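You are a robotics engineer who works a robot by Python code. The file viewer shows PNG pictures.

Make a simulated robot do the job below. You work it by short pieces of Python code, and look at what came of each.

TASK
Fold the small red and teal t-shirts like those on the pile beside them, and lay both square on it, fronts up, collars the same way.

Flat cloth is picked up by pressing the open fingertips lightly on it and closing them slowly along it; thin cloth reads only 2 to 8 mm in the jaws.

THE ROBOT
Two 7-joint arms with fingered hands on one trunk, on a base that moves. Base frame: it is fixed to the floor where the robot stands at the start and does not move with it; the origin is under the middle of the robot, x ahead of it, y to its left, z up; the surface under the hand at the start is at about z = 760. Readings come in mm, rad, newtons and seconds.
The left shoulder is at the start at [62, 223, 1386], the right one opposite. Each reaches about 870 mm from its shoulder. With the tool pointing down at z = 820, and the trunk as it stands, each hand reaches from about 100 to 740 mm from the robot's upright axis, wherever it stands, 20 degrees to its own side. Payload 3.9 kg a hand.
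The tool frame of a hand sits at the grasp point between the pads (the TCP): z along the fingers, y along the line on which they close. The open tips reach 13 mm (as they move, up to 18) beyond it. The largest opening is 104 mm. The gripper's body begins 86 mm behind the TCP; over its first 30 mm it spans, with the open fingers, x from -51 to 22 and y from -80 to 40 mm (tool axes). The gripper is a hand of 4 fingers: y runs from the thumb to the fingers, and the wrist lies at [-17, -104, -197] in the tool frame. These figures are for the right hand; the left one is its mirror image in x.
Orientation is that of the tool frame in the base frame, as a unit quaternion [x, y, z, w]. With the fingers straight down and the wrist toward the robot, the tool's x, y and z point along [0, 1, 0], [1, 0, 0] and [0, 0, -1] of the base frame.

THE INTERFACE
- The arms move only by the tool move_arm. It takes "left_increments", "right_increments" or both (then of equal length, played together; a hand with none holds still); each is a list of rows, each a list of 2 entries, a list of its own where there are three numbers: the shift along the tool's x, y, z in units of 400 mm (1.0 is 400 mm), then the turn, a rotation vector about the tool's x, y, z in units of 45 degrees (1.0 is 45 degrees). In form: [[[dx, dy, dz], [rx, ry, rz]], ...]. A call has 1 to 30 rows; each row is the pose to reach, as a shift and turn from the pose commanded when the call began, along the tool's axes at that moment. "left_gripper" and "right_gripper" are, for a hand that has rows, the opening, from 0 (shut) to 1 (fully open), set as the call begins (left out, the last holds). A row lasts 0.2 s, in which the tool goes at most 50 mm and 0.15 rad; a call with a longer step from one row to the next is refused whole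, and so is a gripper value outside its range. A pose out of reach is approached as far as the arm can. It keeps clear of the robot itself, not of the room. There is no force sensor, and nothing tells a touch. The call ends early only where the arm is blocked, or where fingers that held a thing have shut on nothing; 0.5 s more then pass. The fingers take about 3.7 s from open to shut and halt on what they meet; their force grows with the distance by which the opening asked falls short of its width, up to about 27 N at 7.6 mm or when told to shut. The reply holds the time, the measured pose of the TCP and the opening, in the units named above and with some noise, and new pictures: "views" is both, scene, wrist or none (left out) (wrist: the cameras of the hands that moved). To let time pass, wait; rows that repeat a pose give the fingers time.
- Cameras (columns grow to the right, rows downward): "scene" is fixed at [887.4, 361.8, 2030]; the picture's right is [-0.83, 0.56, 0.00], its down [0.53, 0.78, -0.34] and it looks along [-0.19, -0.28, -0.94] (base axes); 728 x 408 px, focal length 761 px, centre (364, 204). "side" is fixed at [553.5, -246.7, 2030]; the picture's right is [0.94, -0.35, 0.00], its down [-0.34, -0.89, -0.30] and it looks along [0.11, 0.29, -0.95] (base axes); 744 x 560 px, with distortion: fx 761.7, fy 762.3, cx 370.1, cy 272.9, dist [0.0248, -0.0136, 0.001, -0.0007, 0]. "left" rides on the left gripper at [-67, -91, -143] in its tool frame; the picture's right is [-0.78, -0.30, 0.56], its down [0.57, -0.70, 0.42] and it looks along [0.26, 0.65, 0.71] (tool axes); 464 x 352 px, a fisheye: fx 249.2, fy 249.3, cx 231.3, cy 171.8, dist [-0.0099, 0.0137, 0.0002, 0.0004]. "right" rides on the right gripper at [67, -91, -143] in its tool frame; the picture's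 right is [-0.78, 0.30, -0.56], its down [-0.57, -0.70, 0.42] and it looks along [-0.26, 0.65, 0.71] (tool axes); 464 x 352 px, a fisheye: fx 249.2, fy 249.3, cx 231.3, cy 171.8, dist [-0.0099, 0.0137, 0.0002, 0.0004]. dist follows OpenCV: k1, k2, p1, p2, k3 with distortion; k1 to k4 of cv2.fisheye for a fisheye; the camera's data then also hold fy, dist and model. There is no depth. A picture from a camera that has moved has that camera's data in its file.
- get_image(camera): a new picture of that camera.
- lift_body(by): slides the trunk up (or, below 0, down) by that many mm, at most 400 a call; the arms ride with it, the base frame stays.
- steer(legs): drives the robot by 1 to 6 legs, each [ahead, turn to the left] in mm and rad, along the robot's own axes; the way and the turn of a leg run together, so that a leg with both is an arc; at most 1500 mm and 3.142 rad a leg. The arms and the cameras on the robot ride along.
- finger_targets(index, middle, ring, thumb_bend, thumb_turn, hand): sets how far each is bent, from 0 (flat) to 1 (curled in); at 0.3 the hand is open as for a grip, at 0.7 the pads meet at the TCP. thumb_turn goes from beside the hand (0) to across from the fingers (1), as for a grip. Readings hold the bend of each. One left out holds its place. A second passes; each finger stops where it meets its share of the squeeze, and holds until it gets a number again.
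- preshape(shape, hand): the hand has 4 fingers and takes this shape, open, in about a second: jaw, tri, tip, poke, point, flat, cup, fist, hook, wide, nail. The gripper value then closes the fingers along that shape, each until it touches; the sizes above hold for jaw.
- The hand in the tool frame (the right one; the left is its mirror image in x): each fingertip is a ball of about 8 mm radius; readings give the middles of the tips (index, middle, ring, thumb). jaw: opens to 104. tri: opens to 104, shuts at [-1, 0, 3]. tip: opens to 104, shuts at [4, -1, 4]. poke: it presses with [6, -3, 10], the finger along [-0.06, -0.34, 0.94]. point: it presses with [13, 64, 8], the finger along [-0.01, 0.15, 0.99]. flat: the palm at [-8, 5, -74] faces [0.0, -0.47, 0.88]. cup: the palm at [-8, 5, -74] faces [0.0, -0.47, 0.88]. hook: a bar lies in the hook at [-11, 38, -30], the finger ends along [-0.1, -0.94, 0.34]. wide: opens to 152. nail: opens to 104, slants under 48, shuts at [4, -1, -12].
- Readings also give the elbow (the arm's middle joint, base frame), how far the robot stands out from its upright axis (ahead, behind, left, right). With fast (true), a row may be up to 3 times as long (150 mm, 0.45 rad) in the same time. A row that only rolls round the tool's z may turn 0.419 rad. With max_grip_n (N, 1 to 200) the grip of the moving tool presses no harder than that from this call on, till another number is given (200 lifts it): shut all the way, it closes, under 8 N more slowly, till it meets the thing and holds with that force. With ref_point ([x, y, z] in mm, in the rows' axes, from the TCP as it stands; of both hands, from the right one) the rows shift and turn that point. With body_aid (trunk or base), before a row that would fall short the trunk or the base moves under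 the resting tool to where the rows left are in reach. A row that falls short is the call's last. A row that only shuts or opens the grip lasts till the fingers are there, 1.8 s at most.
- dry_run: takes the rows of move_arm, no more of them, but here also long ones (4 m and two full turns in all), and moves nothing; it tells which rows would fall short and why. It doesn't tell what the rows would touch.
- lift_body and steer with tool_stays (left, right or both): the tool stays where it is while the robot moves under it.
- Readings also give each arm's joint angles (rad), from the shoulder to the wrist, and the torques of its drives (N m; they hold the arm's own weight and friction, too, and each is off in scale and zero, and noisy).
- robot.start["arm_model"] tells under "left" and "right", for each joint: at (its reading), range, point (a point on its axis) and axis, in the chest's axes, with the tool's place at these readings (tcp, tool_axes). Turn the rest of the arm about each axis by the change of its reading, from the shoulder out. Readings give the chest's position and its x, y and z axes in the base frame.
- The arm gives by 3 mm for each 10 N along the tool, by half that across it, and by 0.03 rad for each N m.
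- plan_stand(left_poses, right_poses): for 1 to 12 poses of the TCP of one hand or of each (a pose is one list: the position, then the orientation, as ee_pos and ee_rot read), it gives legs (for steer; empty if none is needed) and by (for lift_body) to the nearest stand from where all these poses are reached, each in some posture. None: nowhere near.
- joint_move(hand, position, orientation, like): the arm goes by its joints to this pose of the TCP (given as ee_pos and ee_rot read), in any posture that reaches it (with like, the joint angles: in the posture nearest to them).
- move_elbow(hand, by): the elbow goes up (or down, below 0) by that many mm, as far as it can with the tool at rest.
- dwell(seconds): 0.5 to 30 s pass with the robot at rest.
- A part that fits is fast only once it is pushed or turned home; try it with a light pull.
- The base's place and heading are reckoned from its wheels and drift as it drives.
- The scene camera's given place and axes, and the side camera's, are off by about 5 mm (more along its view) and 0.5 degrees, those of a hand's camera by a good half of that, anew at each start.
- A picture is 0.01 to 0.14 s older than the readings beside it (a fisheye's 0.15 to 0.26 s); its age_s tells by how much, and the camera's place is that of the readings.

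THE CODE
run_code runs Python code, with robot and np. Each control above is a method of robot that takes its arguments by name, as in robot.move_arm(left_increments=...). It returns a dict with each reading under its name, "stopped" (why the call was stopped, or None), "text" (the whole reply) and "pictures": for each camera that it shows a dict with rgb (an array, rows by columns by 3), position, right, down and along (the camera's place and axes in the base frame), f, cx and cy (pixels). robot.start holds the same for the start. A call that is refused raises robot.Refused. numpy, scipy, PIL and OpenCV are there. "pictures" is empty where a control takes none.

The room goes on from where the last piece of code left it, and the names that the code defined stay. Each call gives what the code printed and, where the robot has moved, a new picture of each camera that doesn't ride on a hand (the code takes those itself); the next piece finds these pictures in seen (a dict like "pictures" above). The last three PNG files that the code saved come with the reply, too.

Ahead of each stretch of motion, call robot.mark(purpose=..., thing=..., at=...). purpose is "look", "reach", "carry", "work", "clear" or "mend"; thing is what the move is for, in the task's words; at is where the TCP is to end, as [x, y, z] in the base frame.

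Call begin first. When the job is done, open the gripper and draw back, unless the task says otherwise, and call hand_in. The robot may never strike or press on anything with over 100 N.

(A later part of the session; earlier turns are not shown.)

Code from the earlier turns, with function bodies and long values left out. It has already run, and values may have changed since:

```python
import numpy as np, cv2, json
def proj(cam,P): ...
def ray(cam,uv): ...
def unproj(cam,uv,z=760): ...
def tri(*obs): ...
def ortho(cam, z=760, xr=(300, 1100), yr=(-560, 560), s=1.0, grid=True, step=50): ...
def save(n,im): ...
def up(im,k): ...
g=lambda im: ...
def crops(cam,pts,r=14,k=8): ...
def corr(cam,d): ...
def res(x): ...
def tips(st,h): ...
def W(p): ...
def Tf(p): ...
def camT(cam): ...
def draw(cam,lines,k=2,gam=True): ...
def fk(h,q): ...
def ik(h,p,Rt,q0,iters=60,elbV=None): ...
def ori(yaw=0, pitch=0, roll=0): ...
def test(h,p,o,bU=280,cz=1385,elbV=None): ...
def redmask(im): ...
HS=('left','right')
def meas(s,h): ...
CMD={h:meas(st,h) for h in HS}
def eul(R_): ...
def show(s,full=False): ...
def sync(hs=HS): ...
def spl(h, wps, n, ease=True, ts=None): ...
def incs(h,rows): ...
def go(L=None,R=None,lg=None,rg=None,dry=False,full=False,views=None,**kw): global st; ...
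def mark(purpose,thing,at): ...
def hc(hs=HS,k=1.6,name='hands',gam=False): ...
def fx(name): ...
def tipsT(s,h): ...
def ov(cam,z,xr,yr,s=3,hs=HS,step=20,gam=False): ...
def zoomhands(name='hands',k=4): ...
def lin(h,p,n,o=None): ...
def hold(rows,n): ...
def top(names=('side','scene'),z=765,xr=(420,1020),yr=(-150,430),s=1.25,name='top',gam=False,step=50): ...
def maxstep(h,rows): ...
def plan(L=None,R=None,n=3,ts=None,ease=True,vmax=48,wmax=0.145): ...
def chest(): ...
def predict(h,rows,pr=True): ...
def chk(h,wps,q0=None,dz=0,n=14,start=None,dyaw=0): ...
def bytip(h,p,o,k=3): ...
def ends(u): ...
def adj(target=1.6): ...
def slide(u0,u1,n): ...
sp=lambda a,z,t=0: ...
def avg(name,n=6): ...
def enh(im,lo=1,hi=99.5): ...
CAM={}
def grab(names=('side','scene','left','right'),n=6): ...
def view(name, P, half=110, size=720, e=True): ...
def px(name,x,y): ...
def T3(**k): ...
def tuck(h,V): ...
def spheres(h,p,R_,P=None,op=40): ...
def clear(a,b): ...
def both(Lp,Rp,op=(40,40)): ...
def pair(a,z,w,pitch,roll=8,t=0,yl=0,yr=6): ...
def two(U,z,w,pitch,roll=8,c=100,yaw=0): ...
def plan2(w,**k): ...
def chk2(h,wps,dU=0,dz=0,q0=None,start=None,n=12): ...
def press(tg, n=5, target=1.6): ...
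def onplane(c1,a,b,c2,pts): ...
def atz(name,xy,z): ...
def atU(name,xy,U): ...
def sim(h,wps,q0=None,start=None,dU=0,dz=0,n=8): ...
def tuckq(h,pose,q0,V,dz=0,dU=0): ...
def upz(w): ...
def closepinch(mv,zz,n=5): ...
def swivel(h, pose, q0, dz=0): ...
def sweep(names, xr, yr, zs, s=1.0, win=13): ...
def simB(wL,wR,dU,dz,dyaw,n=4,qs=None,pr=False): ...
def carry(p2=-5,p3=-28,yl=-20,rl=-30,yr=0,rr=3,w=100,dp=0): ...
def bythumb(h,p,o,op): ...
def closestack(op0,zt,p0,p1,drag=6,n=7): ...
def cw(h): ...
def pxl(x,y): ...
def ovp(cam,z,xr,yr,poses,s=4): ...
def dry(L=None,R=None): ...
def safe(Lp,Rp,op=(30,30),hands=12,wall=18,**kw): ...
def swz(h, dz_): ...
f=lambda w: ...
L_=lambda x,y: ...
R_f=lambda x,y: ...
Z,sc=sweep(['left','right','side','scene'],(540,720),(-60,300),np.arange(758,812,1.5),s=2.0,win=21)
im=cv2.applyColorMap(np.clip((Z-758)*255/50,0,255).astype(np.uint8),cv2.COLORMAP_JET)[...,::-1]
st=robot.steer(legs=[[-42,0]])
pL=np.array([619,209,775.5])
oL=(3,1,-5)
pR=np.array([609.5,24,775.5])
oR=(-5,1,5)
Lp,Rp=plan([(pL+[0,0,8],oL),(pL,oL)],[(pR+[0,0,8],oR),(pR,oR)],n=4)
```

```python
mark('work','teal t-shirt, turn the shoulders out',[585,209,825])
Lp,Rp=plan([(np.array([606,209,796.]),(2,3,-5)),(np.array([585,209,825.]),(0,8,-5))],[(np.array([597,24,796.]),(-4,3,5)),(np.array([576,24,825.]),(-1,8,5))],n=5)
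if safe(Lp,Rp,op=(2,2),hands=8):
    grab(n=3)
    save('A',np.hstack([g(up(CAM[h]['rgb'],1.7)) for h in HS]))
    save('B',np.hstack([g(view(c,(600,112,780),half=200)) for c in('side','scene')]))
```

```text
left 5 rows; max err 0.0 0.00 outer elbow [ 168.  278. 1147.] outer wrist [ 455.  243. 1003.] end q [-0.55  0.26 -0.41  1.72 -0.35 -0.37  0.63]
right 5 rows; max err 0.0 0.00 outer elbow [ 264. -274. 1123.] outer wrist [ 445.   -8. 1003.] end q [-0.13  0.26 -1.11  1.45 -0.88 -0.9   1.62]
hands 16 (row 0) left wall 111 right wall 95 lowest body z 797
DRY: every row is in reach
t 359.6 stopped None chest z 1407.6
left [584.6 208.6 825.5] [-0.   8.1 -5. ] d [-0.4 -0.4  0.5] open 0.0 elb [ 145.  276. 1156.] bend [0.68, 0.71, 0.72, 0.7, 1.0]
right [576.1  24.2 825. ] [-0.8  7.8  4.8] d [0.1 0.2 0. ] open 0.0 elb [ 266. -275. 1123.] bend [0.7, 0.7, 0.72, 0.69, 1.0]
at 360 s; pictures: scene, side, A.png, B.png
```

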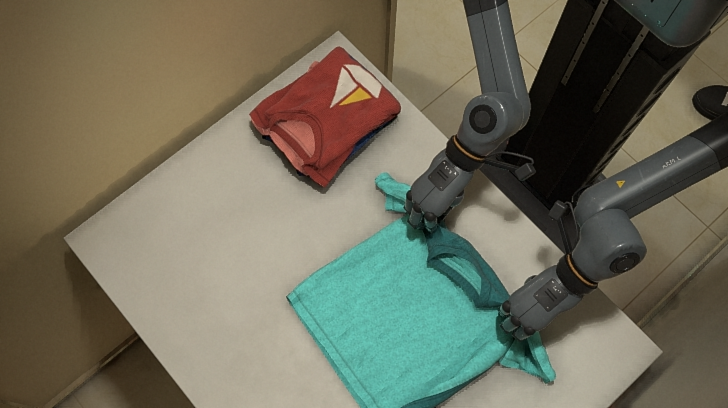

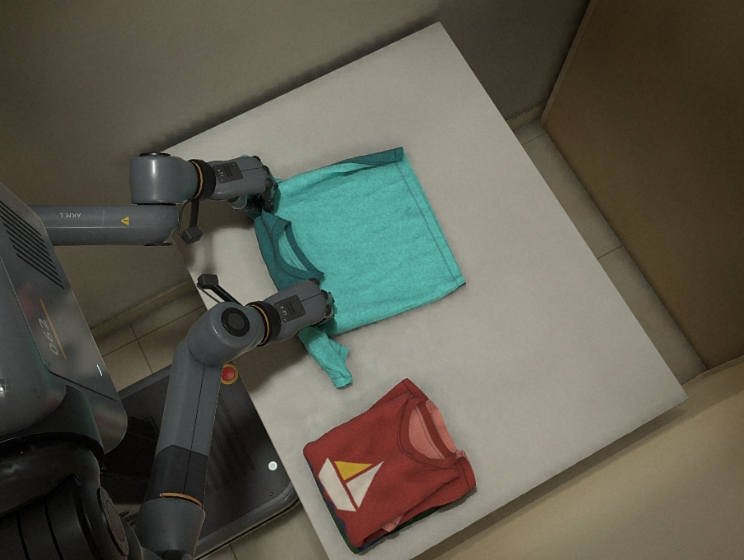

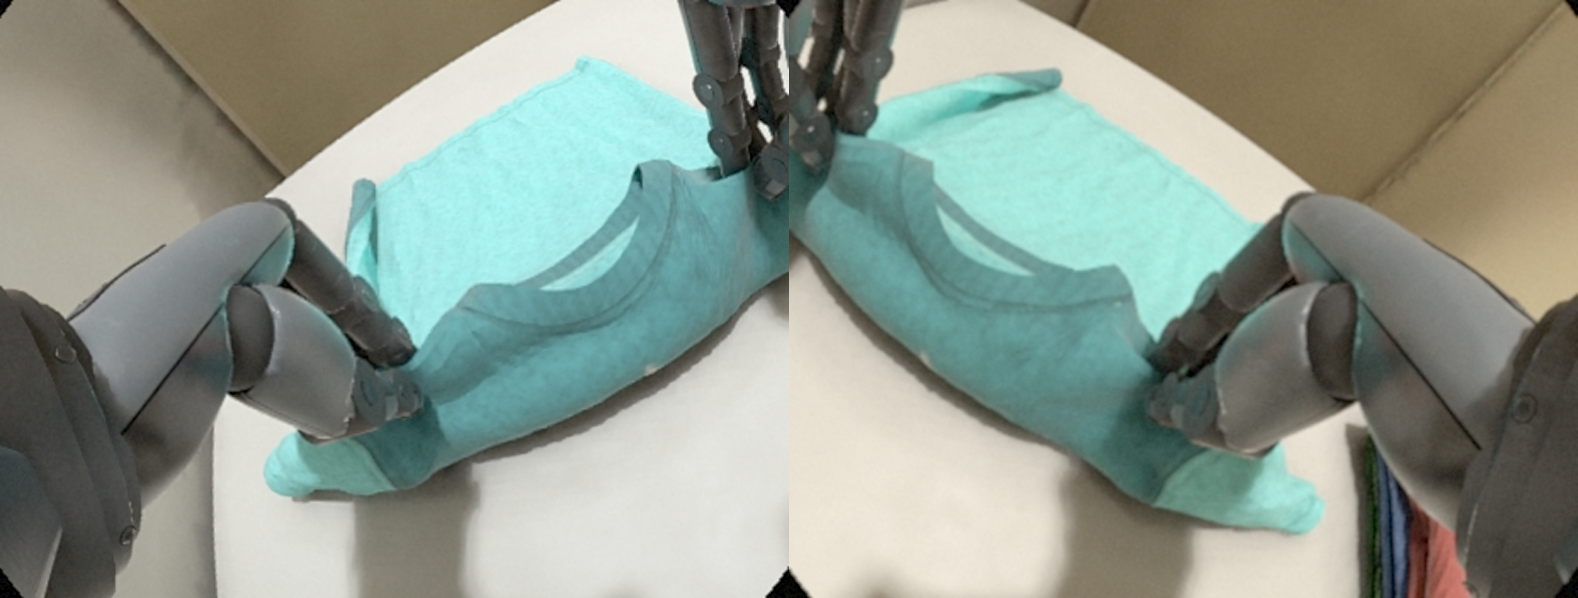

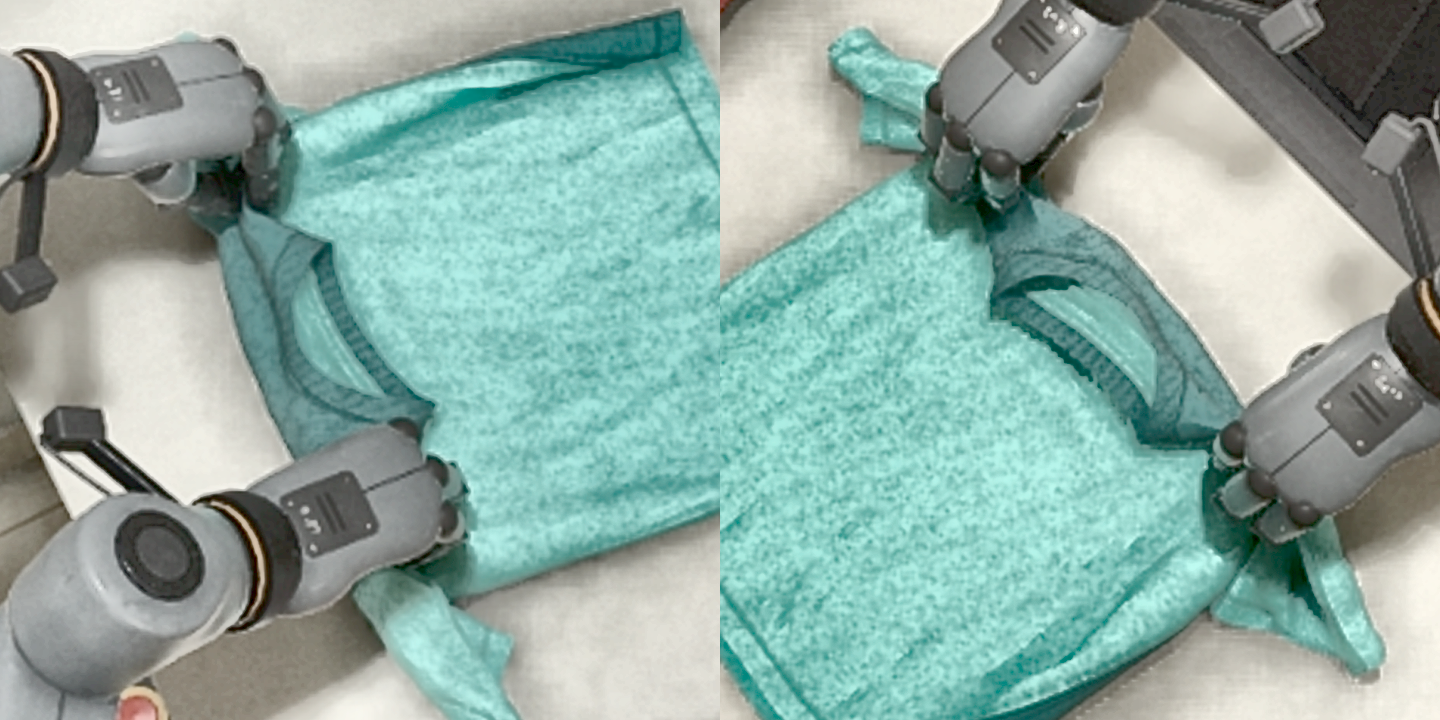

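```python
mark('mend','teal t-shirt, free the back layer',[583,209,786])
Lp,Rp=plan([(np.array([583,211,786.]),(0,3,-5))],[(np.array([574,22,786.]),(-1,3,5))],n=4)
if safe(Lp,Rp,op=(2,2),hands=8):
    L1=lin('left',np.array([590,211,787.]),3);R1=lin('right',np.array([581,22,787.]),3)
    sv=dict(CMD);CMD['left']=L1[-1];CMD['right']=R1[-1]
    L2,R2=plan([(np.array([597,208,815.]),(0,-10,-6)),(np.array([622,200,822.]),(0,-25,-7))],[(np.array([590,24,815.]),(0,-10,6)),(np.array([618,30,822.]),(0,-25,7))],n=6)
    CMD.update(sv)
    if safe(L1+L2,R1+R2,op=(50,50),hands=8,lg=0.5,rg=0.5):
        grab(n=4)
        save('A',np.hstack([g(up(CAM[h]['rgb'],1.7)) for h in HS]))
        save('B',np.hstack([g(ortho(CAM[c],z=772,xr=(480,900),yr=(-150,390),s=1.6)) for c in('side','scene')]))
```

```text
left 4 rows; max err 0.0 0.00 outer elbow [ 170.  281. 1146.] outer wrist [469. 245. 975.] end q [-0.47  0.27 -0.43  1.6  -0.28 -0.4   0.63]
right 4 rows; max err 0.0 0.00 outer elbow [ 267. -274. 1122.] outer wrist [459. -10. 975.] end q [-0.09  0.23 -1.1   1.33 -0.79 -0.84  1.62]
hands 28 (row 0) left wall 108 right wall 95 lowest body z 802
DRY: every row is in reach
t 361.1 stopped None chest z 1407.7
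left [582.9 210.9 786.7] [-0.2  3.5 -4.7] d [-0.1 -0.1  0.7] open 0.0 elb [ 169.  278. 1146.] bend [0.68, 0.71, 0.72, 0.7, 1.0]
right [574.   21.8 786.4] [-0.9  3.   4.9] d [ 0.  -0.2  0.4] open 0.0 elb [ 276. -262. 1120.] bend [0.7, 0.7, 0.72, 0.69, 1.0]
left 9 rows; max err 0.0 0.00 outer elbow [ 250.  336. 1142.] outer wrist [ 501.  246. 1006.] end q [-0.08  0.44 -0.53  1.65  0.33 -1.13  0.56]
right 9 rows; max err 0.0 0.00 outer elbow [ 285. -263. 1120.] outer wrist [ 525.  -13. 1026.] end q [ 0.14  0.13 -0.91  1.41  0.07 -1.19  1.02]
hands 24 (row 8) left wall 53 right wall 106 lowest body z 801
DRY: every row is in reach
t 363.5 stopped None chest z 1407.8
left [622.  200.3 822.7] [ -0.1 -24.8  -6.6] d [-0.   0.3  0.7] open 52.2 elb [ 285.  330. 1138.] bend [0.5, 0.5, 0.5, 0.5, 1.0]
right [618.3  30.  822.6] [  0.3 -24.7   6.9] d [ 0.3 -0.   0.6] open 51.9 elb [ 375. -257. 1131.] bend [0.5, 0.5, 0.5, 0.5, 1.0]
at 363 s; pictures: scene, side, A.png, B.png
```

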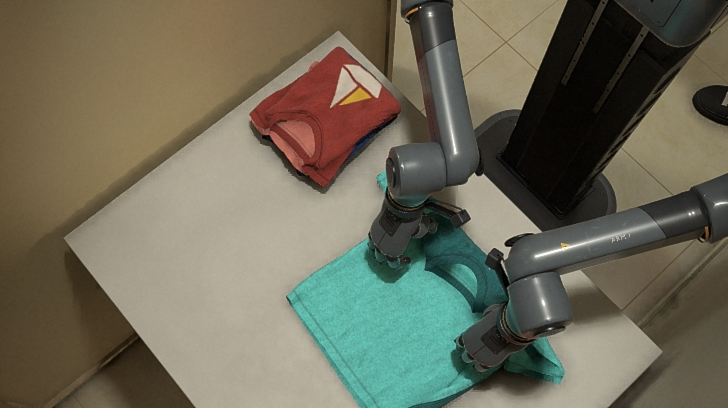

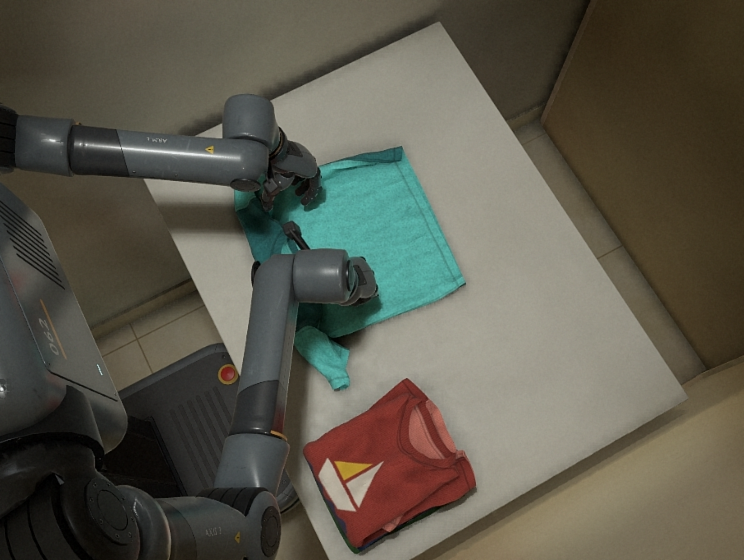

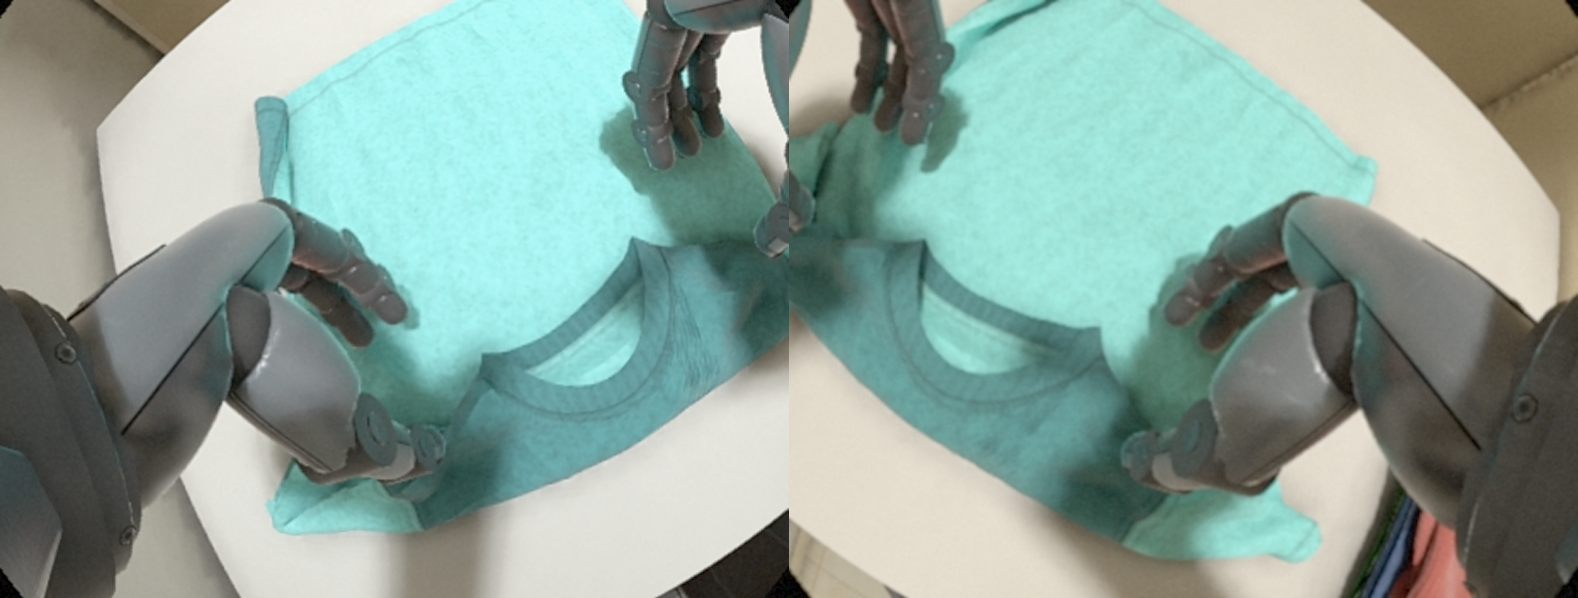

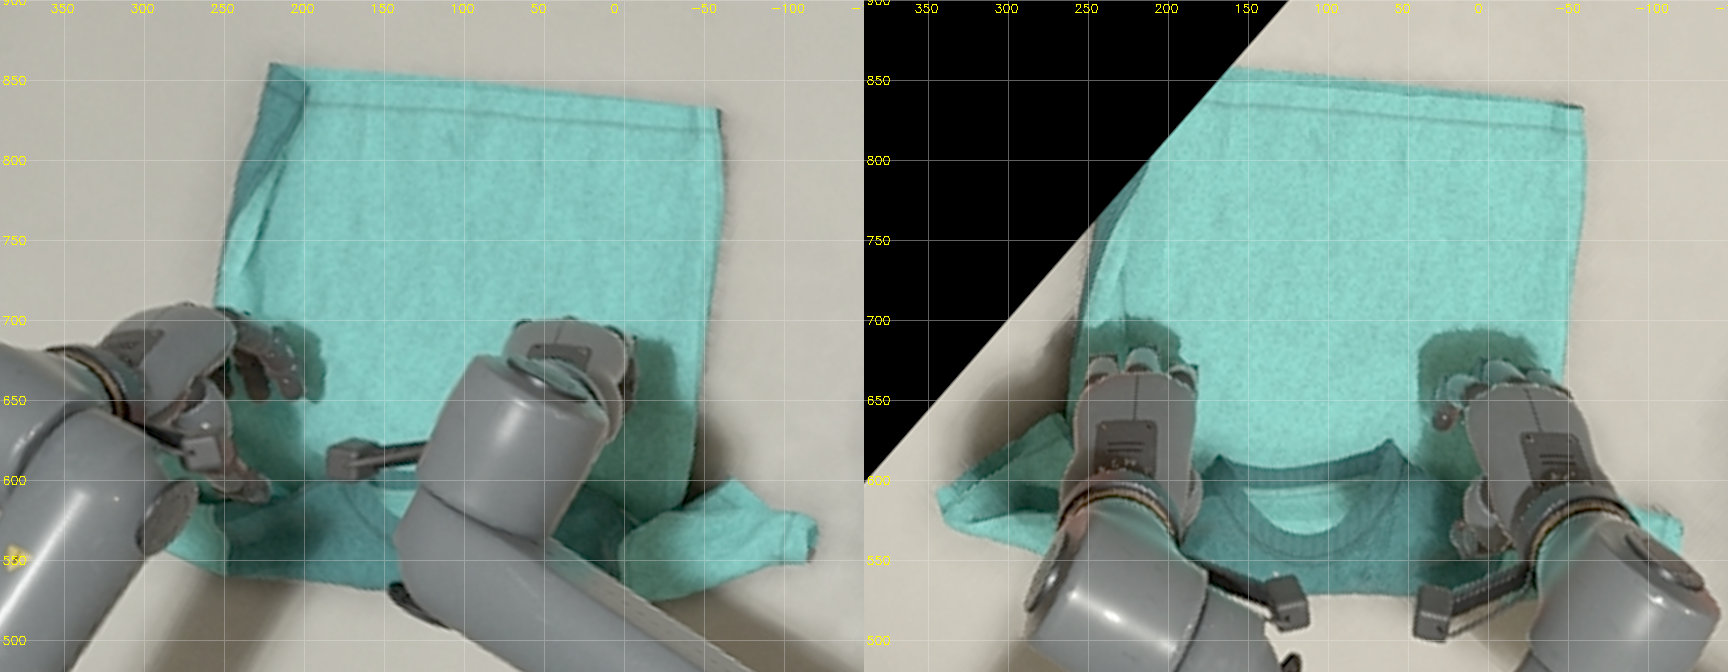

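```python
mark('work','teal t-shirt, brush the shoulders out',[520,198,796])
oL=(0,-25,-7);oR=(0,-25,7)
Lp,Rp=plan([(np.array([602,198,797.]),oL),(np.array([585,198,794.]),oL),(np.array([555,198,794.]),oL),(np.array([522,198,797.]),oL)],
           [(np.array([604,30,797.]),oR),(np.array([587,30,794.]),oR),(np.array([555,30,794.]),oR),(np.array([520,30,797.]),oR)],n=8)
if safe(Lp,Rp,op=(50,50),hands=8):
    grab(n=3)
    save('A',np.hstack([g(up(CAM[h]['rgb'],1.7)) for h in HS]))
    save('B',np.hstack([g(view(c,(560,112,780),half=200)) for c in('side','scene')]))
```

```text
left 8 rows; max err 0.0 0.00 outer elbow [ 203.  335. 1152.] outer wrist [ 607.  240. 1035.] end q [-0.35  0.47 -0.56  1.79  0.19 -1.01  0.59]
right 8 rows; max err 0.0 0.00 outer elbow [ 310. -276. 1123.] outer wrist [ 563.  -11. 1013.] end q [ 0.02  0.28 -1.13  1.55 -0.03 -1.13  1.25]
hands 22 (row 2) left wall 54 right wall 93 lowest body z 784
DRY: every row is in reach
t 365.5 stopped None chest z 1407.3
left [521.4 198.2 797.3] [ -0.  -24.6  -6.6] d [-0.6  0.2  0.3] open 52.2 elb [ 200.  333. 1152.] bend [0.5, 0.5, 0.5, 0.5, 1.0]
right [520.1  29.6 797.2] [  0.1 -24.8   6.6] d [ 0.1 -0.4  0.2] open 51.9 elb [ 310. -276. 1122.] bend [0.5, 0.5, 0.5, 0.5, 1.0]
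at 366 s; pictures: scene, side, A.png, B.png
```

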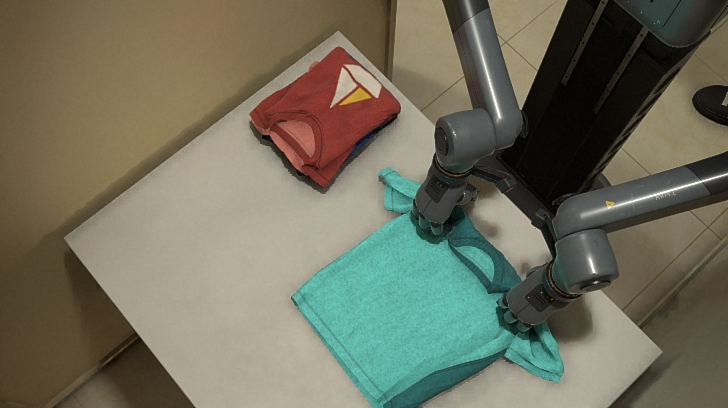

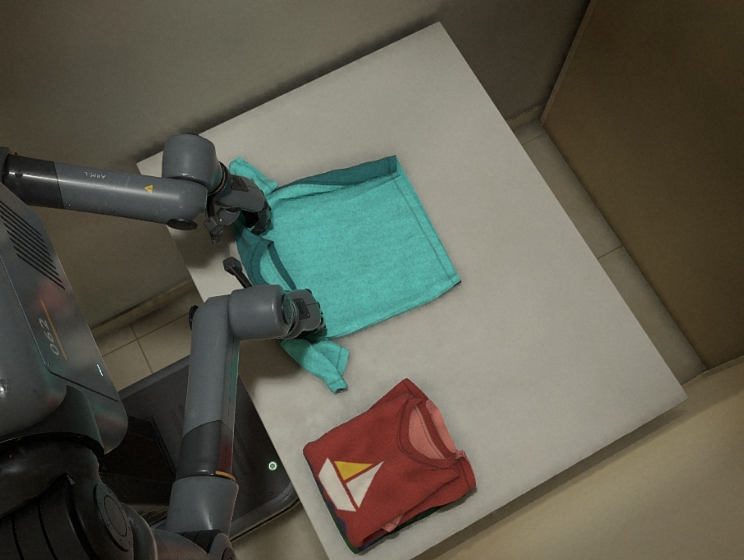

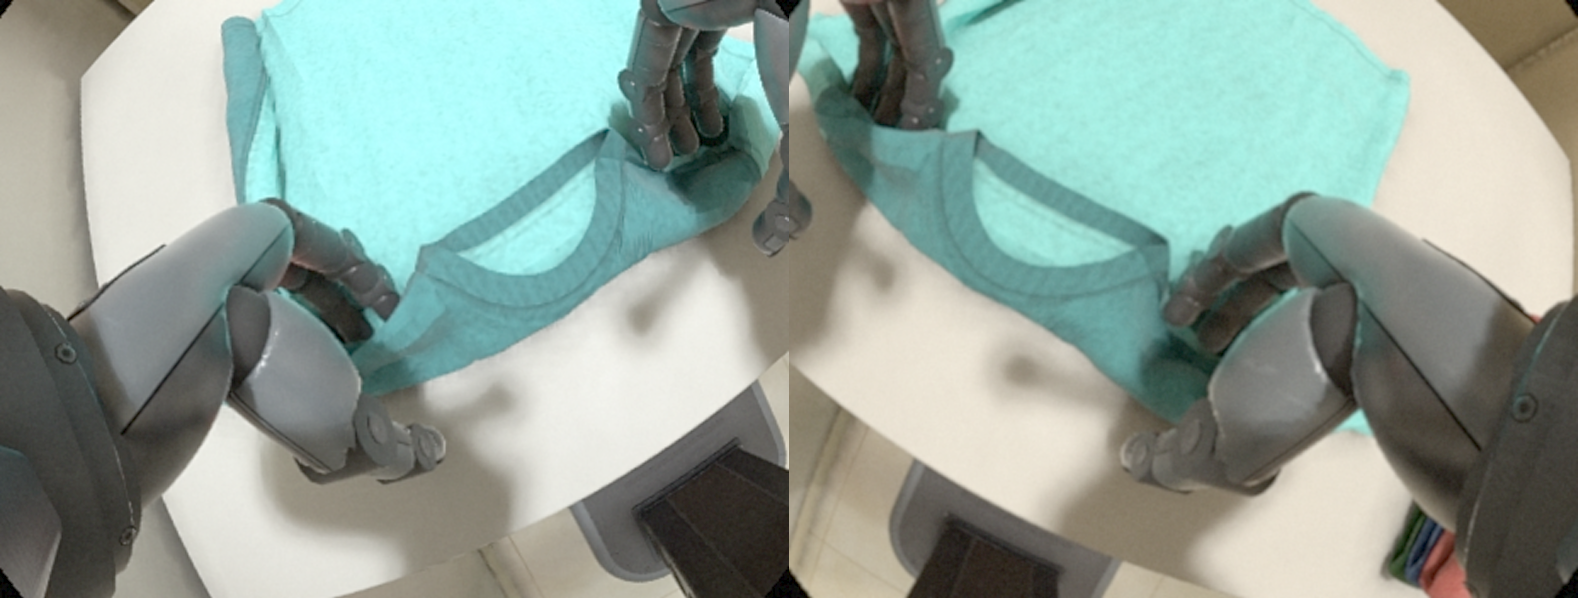

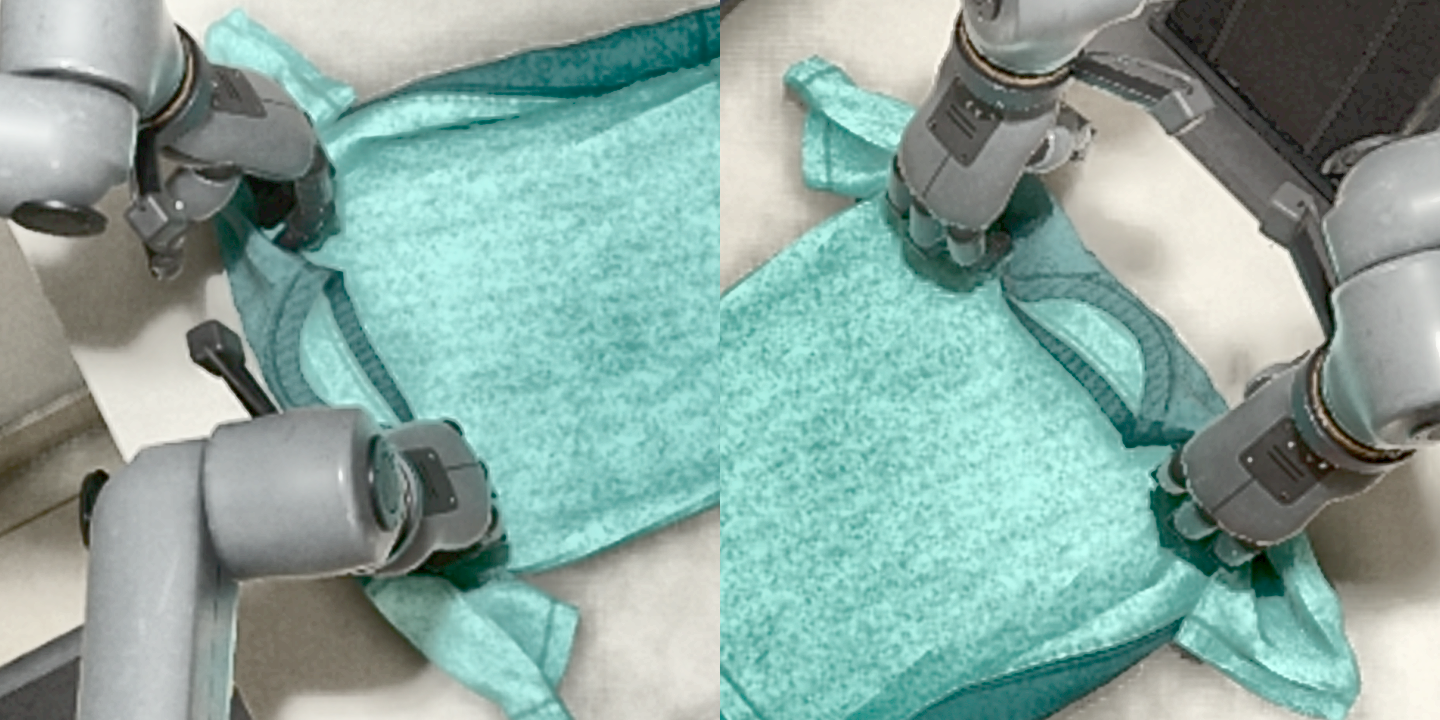

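```python
mark('work','teal t-shirt, brush the shoulders out',[410,198,800])
Lp,Rp=plan([(np.array([495,197,803.]),oL),(np.array([460,197,803.]),oL),(np.array([432,197,799.]),oL),(np.array([412,197,800.]),oL)],
           [(np.array([495,32,800.]),oR),(np.array([460,33,801.]),oR),(np.array([432,33,798.]),oR),(np.array([408,33,800.]),oR)],n=7)
if safe(Lp,Rp,op=(50,50),hands=8):
    grab(n=3)
    save('A',np.hstack([g(up(CAM[h]['rgb'],1.7)) for h in HS]))
    save('B',np.hstack([g(ortho(CAM[c],z=768,xr=(380,900),yr=(-150,390),s=1.5)) for c in('side','scene')]))
```

```text
left 7 rows; max err 0.0 0.00 outer elbow [ 147.  337. 1176.] outer wrist [ 503.  238. 1018.] end q [-0.66  0.52 -0.59  1.94  0.02 -0.88  0.62]
right 7 rows; max err 0.0 0.00 outer elbow [ 240. -297. 1130.] outer wrist [ 501.  -10. 1017.] end q [-0.2   0.35 -1.26  1.69 -0.27 -1.14  1.39]
hands 18 (row 4) left wall 52 right wall 74 lowest body z 788
DRY: every row is in reach
t 367.5 stopped None chest z 1407.6
left [411.3 196.7 800. ] [  0.1 -24.6  -6.8] d [-0.7 -0.3  0. ] open 52.2 elb [ 113.  332. 1196.] bend [0.5, 0.5, 0.5, 0.5, 1.0]
right [408.3  32.3 800.1] [  0.1 -24.9   6.7] d [ 0.3 -0.7  0.1] open 51.9 elb [ 240. -296. 1131.] bend [0.5, 0.5, 0.5, 0.5, 1.0]
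at 367 s; pictures: scene, side, A.png, B.png
```

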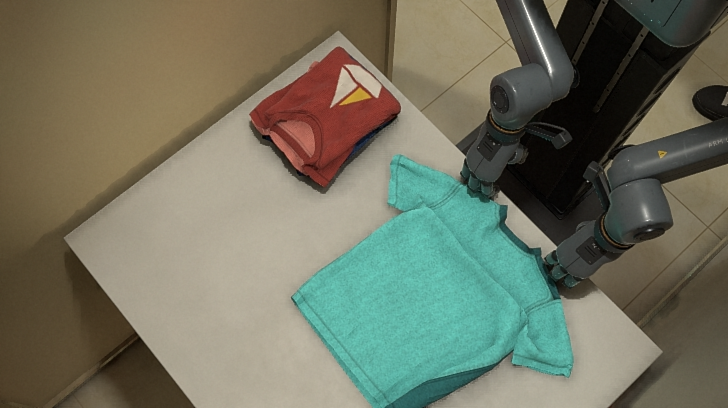

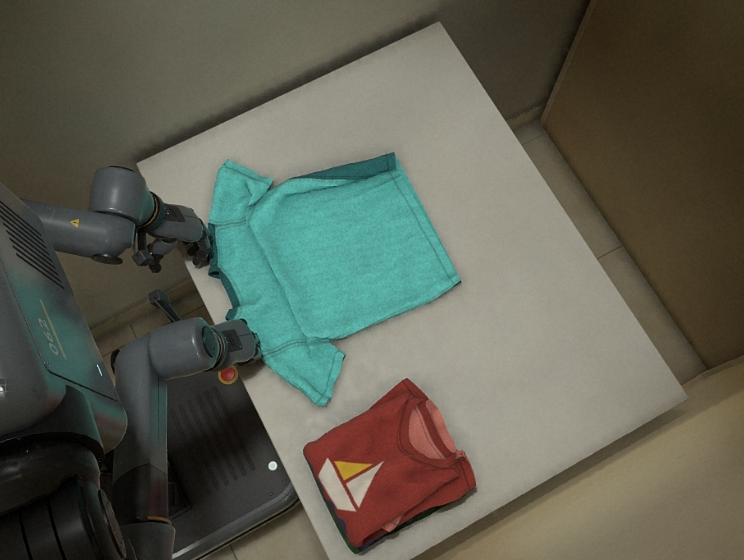

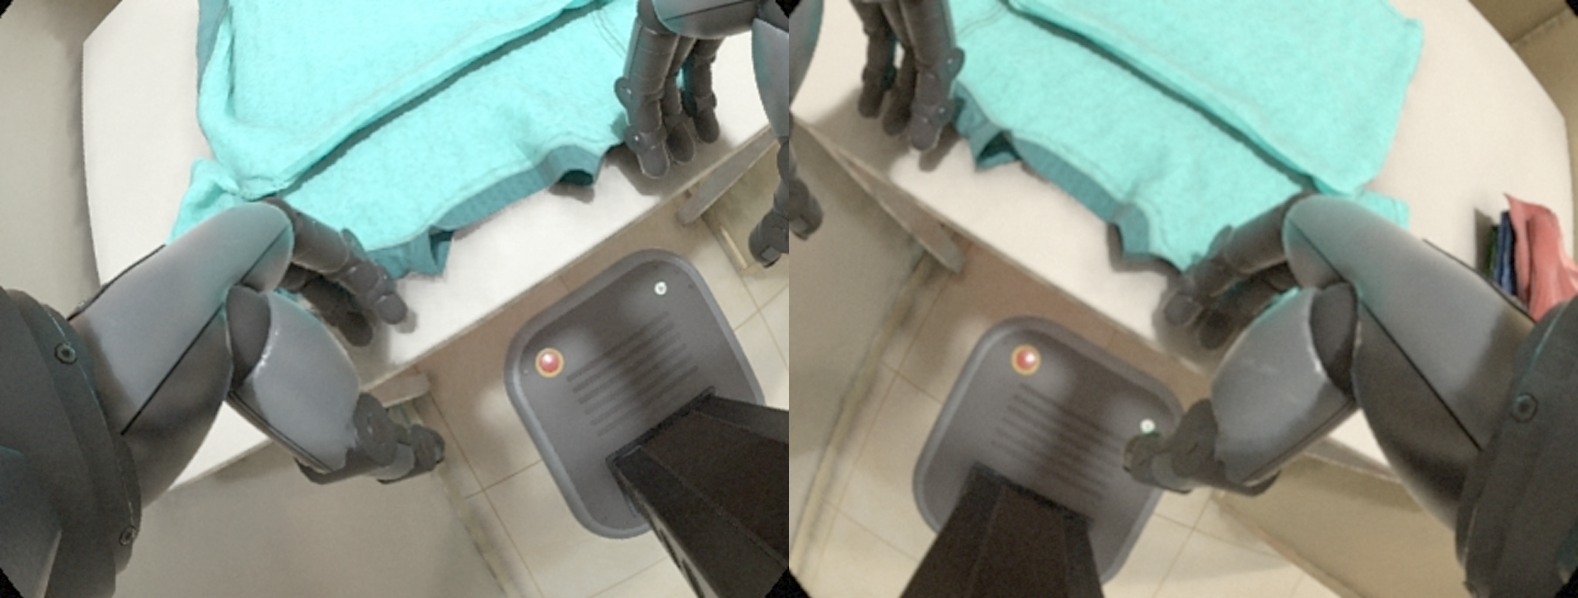

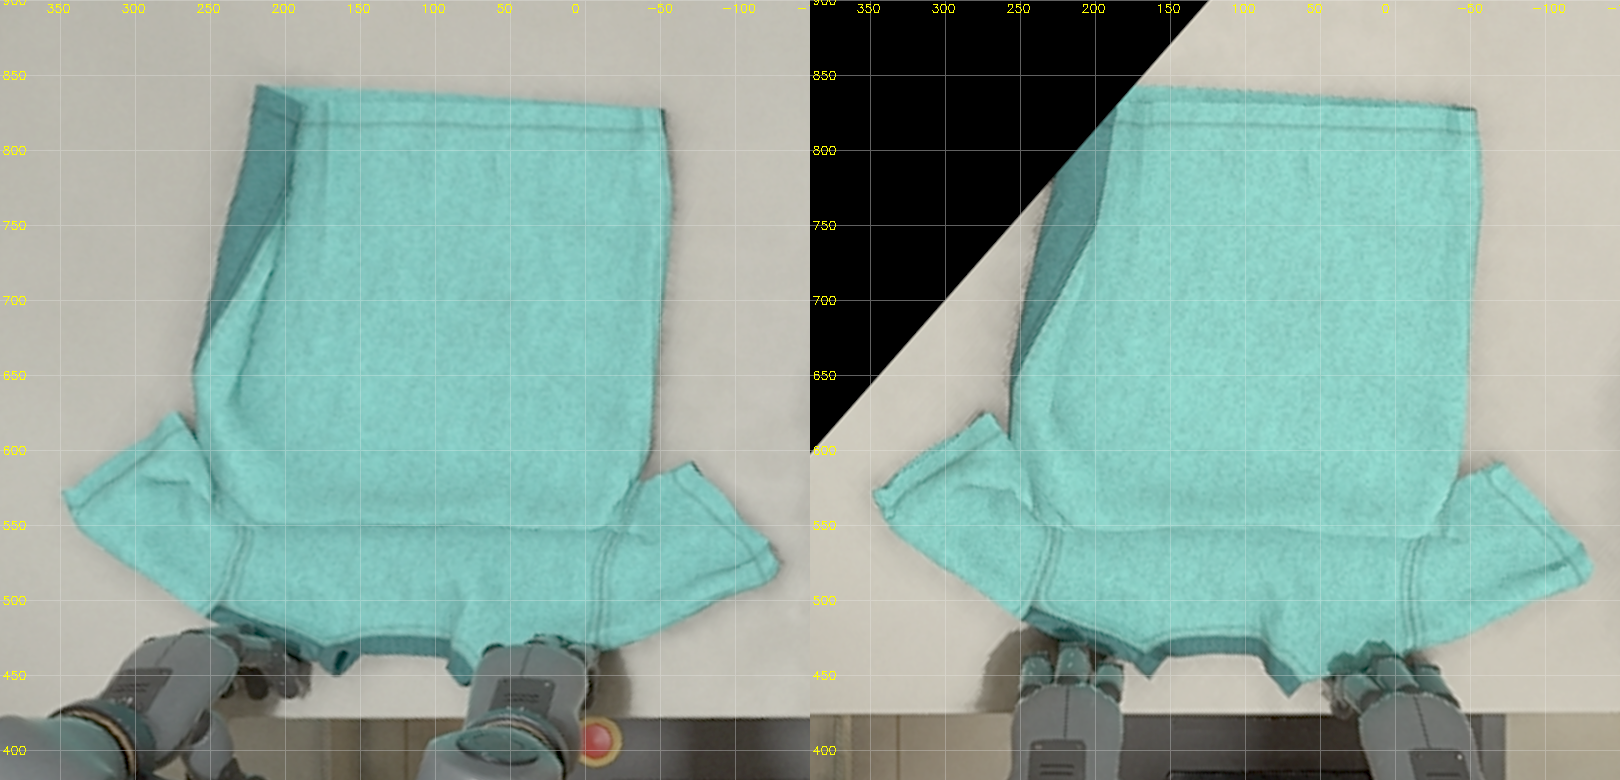

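```python
def fresh():
    global st
    r=robot.get_image(camera='side')
    if 'left_ee_pos' in r: st={**st,**{k:v for k,v in r.items() if k!='pictures'}}
    else: print('no readings in get_image',list(r))
    sync()
fresh();show(st)
oL=(-8,-15,-3);oR=(8,-15,3)
wl=[((792,160,835),oL),((792,160,781),oL),((862,164,781),oL)];wr=[((782,-5,835),oR),((782,-5,781),oR),((856,-8,781),oR)]
Lp,Rp=plan([(np.array([425,196,850.]),(0,-22,-6)),(np.array([560,182,945.]),(-4,-18,-5)),(np.array([750,166,985.]),oL)],
           [(np.array([422,30,850.]),(0,-22,6)),(np.array([555,14,945.]),(4,-18,5)),(np.array([742,-5,985.]),oR)],n=12)
both(Lp,Rp);dry(Lp,Rp)
qs={'left':predict('left',Lp,False)[-1][0],'right':predict('right',Rp,False)[-1][0]}
print(simB(wl,wr,0,-152,0,qs=qs,pr=True))
```

```text
no readings in get_image ['stopped', 'text', 'taken', 'pictures']
t 367.5 stopped None chest z 1407.6
left [411.3 196.7 800. ] [  0.1 -24.6  -6.8] d [0. 0. 0.] open 52.2 elb [ 113.  332. 1196.] bend [0.5, 0.5, 0.5, 0.5, 1.0]
right [408.3  32.3 800.1] [  0.1 -24.9   6.7] d [0. 0. 0.] open 51.9 elb [ 240. -296. 1131.] bend [0.5, 0.5, 0.5, 0.5, 1.0]
left 12 rows; max err 0.0 0.00 outer elbow [ 192.  353. 1164.] outer wrist [ 396.  236. 1031.] end q [ 0.23  0.43 -0.48  1.79  0.37 -1.4   0.48]
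right 12 rows; max err 0.0 0.00 outer elbow [ 257. -309. 1132.] outer wrist [ 696.  -39. 1201.] end q [ 0.43  0.28 -0.81  1.67  0.26 -1.43  0.83]
hands 15 (row 2) left wall 36 right wall 60 lowest body z 805
DRY: every row is in reach
left [792 160 835  -8 -15  -3] [ 0.36  0.39 -0.48  1.62  0.4  -1.37  0.46] elb [ 420.  313. 1011.] wr [ 746.  194. 1051.]
left [792. 160. 781.  -8. -15.  -3.] [ 0.35  0.36 -0.52  1.49  0.37 -1.23  0.44] elb [ 415.  305. 1006.] wr [746. 194. 997.]
left [862. 164. 781.  -8. -15.  -3.] [ 0.58  0.31 -0.52  1.13  0.47 -1.13  0.36] elb [ 478.  278. 1038.] wr [816. 198. 997.]
right [782  -5 835   8 -15   3] [ 0.53  0.25 -0.77  1.52  0.32 -1.38  0.79] elb [ 466. -258. 1021.] wr [ 736.  -39. 1051.]
right [782.  -5. 781.   8. -15.   3.] [ 0.51  0.23 -0.82  1.37  0.29 -1.24  0.8 ] elb [ 459. -251. 1016.] wr [736. -39. 997.]
right [856.  -8. 781.   8. -15.   3.] [ 0.74  0.14 -0.79  0.99  0.42 -1.1   0.69] elb [ 510. -213. 1055.] wr [810. -42. 997.]
{'err': 0, 'hands': 14, 'wl': 76, 'wr': 111, 'torso': 79, 'q4': np.float64(1.62), 'q4min': np.float64(0.99)}
at 367 s; pictures: scene, side
```

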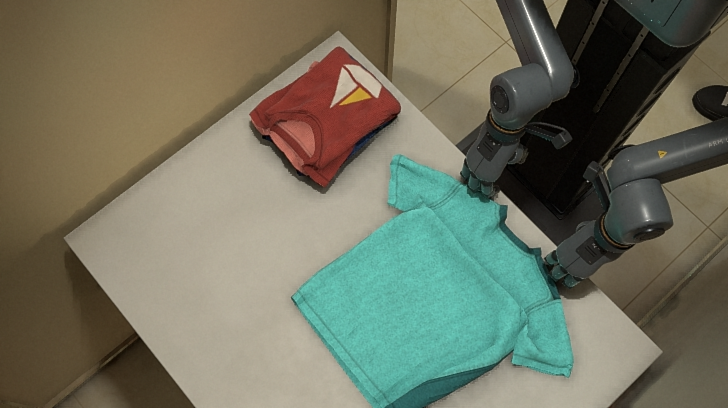

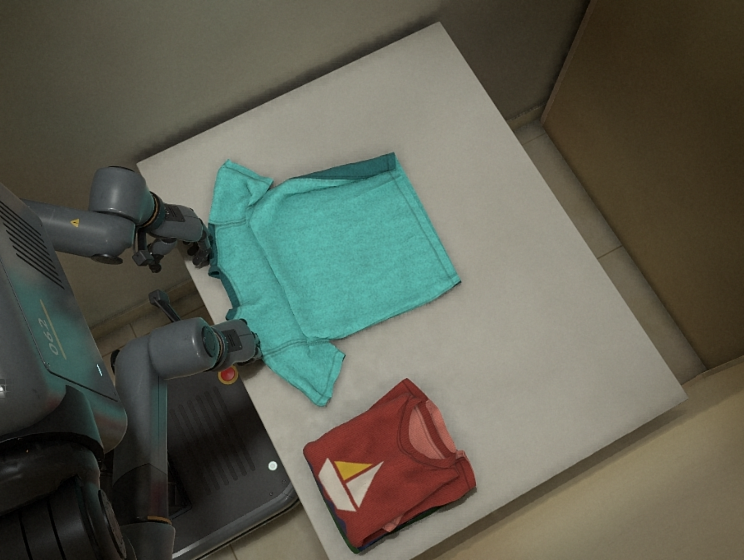

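```python
oL=(-8,-15,-6);oR=(8,-15,6)
Lp,Rp=plan([(np.array([425,188,848.]),(0,-22,-6)),(np.array([560,165,945.]),(-4,-18,-6)),(np.array([775,150,985.]),oL)],
           [(np.array([422,22,848.]),(0,-22,6)),(np.array([555,0,945.]),(4,-18,6)),(np.array([767,-10,985.]),oR)],n=13)
mark('reach','teal t-shirt, hem',[792,150,781])
if safe(Lp,Rp,op=(50,50),hands=10,lg=0.32,rg=0.32):
    st=robot.lift_body(by=-152);show(st);sync()
    grab(n=3)
    save('A',np.hstack([g(enh(ortho(CAM['left'],z=767,xr=(740,880),yr=(90,250),s=4.5,step=20))),g(enh(ortho(CAM['right'],z=767,xr=(740,880),yr=(-80,80),s=4.5,step=20)))]))
```

```text
left 13 rows; max err 0.0 0.00 outer elbow [ 151.  341. 1177.] outer wrist [ 396.  234. 1031.] end q [ 0.3   0.37 -0.46  1.68  0.39 -1.38  0.46]
right 13 rows; max err 0.0 0.00 outer elbow [ 273. -321. 1135.] outer wrist [ 722.  -54. 1199.] end q [ 0.48  0.3  -0.78  1.6   0.34 -1.36  0.82]
hands 15 (row 1) left wall 48 right wall 48 lowest body z 802
DRY: every row is in reach
t 370.5 stopped None chest z 1406.9
left [776.2 150.  983.5] [ -7.9 -15.4  -5.8] d [ 1.2 -0.  -1.5] open 33.4 elb [ 406.  309. 1154.] bend [0.57, 0.58, 0.57, 0.58, 1.0]
right [767.3 -10.5 984.8] [  7.7 -15.1   6.1] d [ 0.3 -0.5 -0.2] open 33.2 elb [ 453. -275. 1167.] bend [0.58, 0.57, 0.57, 0.57, 1.0]
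t 372.9 stopped None chest z 1255.7
left [776.  150.1 832.4] [ -7.9 -15.2  -5.7] d [   1.     0.1 -152.6] open 33.4 elb [ 405.  309. 1003.] bend [0.57, 0.58, 0.57, 0.58, 1.0]
right [767.2 -10.6 833. ] [  7.7 -15.    6.2] d [   0.2   -0.6 -152. ] open 33.2 elb [ 454. -277. 1017.] bend [0.58, 0.57, 0.57, 0.57, 1.0]
at 373 s; pictures: scene, side, A.png
```

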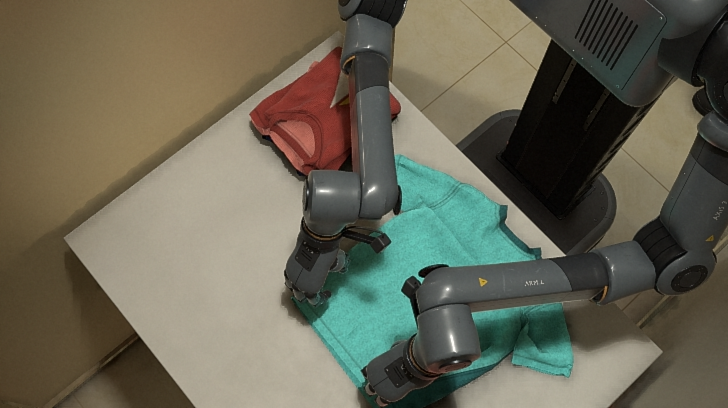

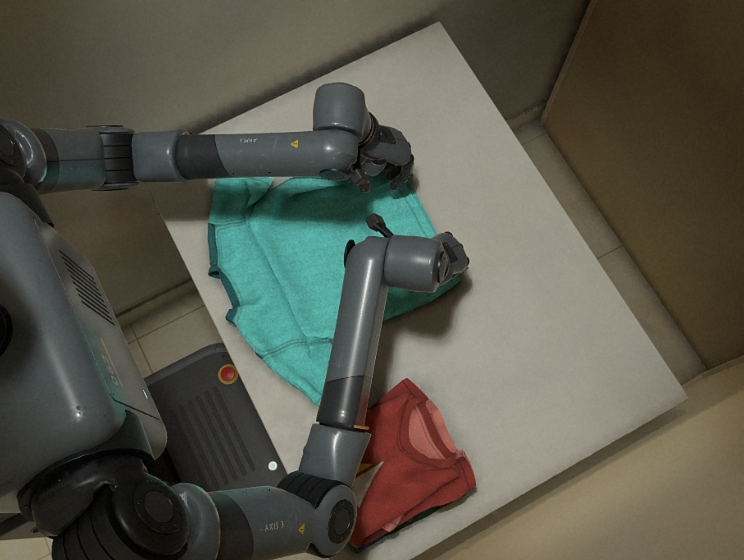

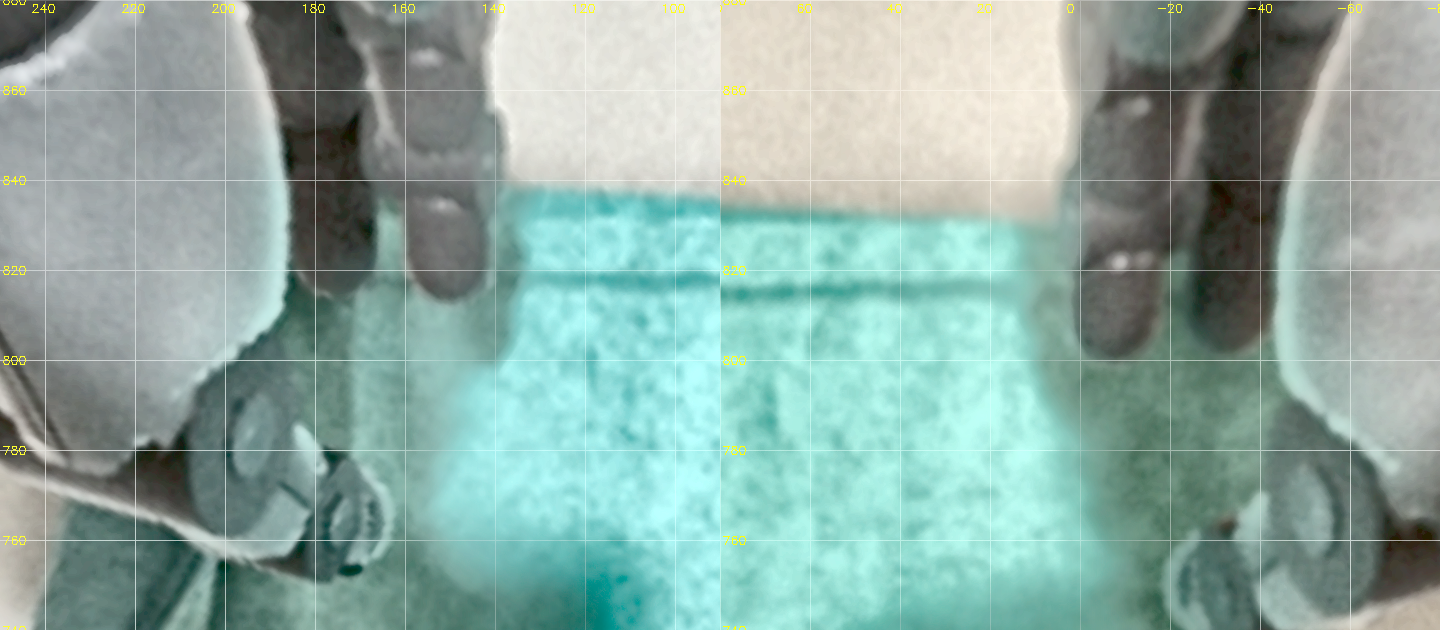

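```python
pL=np.array([799,152,779.]);pR=np.array([791,-11,779.])
Lp,Rp=plan([(pL+[-3,0,14],oL),(pL,oL)],[(pR+[-3,0,14],oR),(pR,oR)],n=5)
if safe(Lp,Rp,op=(33,33),hands=10):
    zz={h:CMD[h][0][2]+float(np.clip(meas(st,h)[0][2]-CMD[h][0][2]-1.0,-2.5,2)) for h in HS};print(zz)
    mark('work','teal t-shirt, draw it straight',[869,154,779])
    Lp,Rp=plan([(np.r_[pL[:2]+[5,0],zz['left']],oL),(np.r_[pL[:2]+[68,3],zz['left']],oL)],[(np.r_[pR[:2]+[5,0],zz['right']],oR),(np.r_[pR[:2]+[72,-1],zz['right']],oR)],n=8)
    if safe(Lp,Rp,op=(33,33),hands=10):
        grab(n=3)
        save('B',np.hstack([g(ortho(CAM[c],z=768,xr=(420,940),yr=(-150,390),s=1.5)) for c in('side','scene')]))
        save('A',np.hstack([g(up(CAM[h]['rgb'],1.7)) for h in HS]))
```

```text
left 5 rows; max err 0.0 0.00 outer elbow [ 407.  308. 1004.] outer wrist [753. 196. 999.] end q [ 0.36  0.33 -0.49  1.44  0.4  -1.21  0.43]
right 5 rows; max err 0.0 0.00 outer elbow [ 456. -275. 1018.] outer wrist [746. -55. 993.] end q [ 0.52  0.26 -0.82  1.36  0.36 -1.18  0.8 ]
hands 25 (row 0) left wall 81 right wall 94 lowest body z 781
DRY: every row is in reach
t 374.4 stopped None chest z 1255.8
left [799.  150.9 778.7] [ -8.2 -15.   -6.6] d [-0.  -1.1 -0.3] open 33.4 elb [ 420.  296. 1006.] bend [0.57, 0.58, 0.57, 0.58, 1.0]
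right [791.  -10.6 779.6] [  8.3 -14.9   6.1] d [-0.   0.4  0.6] open 33.2 elb [ 464. -259. 1020.] bend [0.58, 0.58, 0.57, 0.57, 1.0]
{'left': np.float64(777.7), 'right': np.float64(778.6)}
left 8 rows; max err 0.0 0.00 outer elbow [ 422.  295. 1007.] outer wrist [822. 199. 992.] end q [ 0.6   0.28 -0.49  1.07  0.5  -1.1   0.34]
right 8 rows; max err 0.0 0.00 outer elbow [ 466. -257. 1021.] outer wrist [818. -56. 993.] end q [ 0.75  0.16 -0.79  0.96  0.5  -1.05  0.68]
hands 27 (row 1) left wall 94 right wall 112 lowest body z 780
DRY: every row is in reach
t 377.0 stopped None chest z 1255.4
left [866.8 154.5 777.5] [ -8.  -15.   -6.2] d [-0.2 -0.5 -0.2] open 34.2 elb [ 483.  269. 1040.] bend [0.57, 0.57, 0.57, 0.57, 1.0]
right [862.6 -11.7 779.9] [  8.2 -15.    6. ] d [-0.4  0.3  1.3] open 34.0 elb [ 514. -216. 1058.] bend [0.57, 0.57, 0.57, 0.57, 1.0]
at 377 s; pictures: scene, side, B.png, A.png
```

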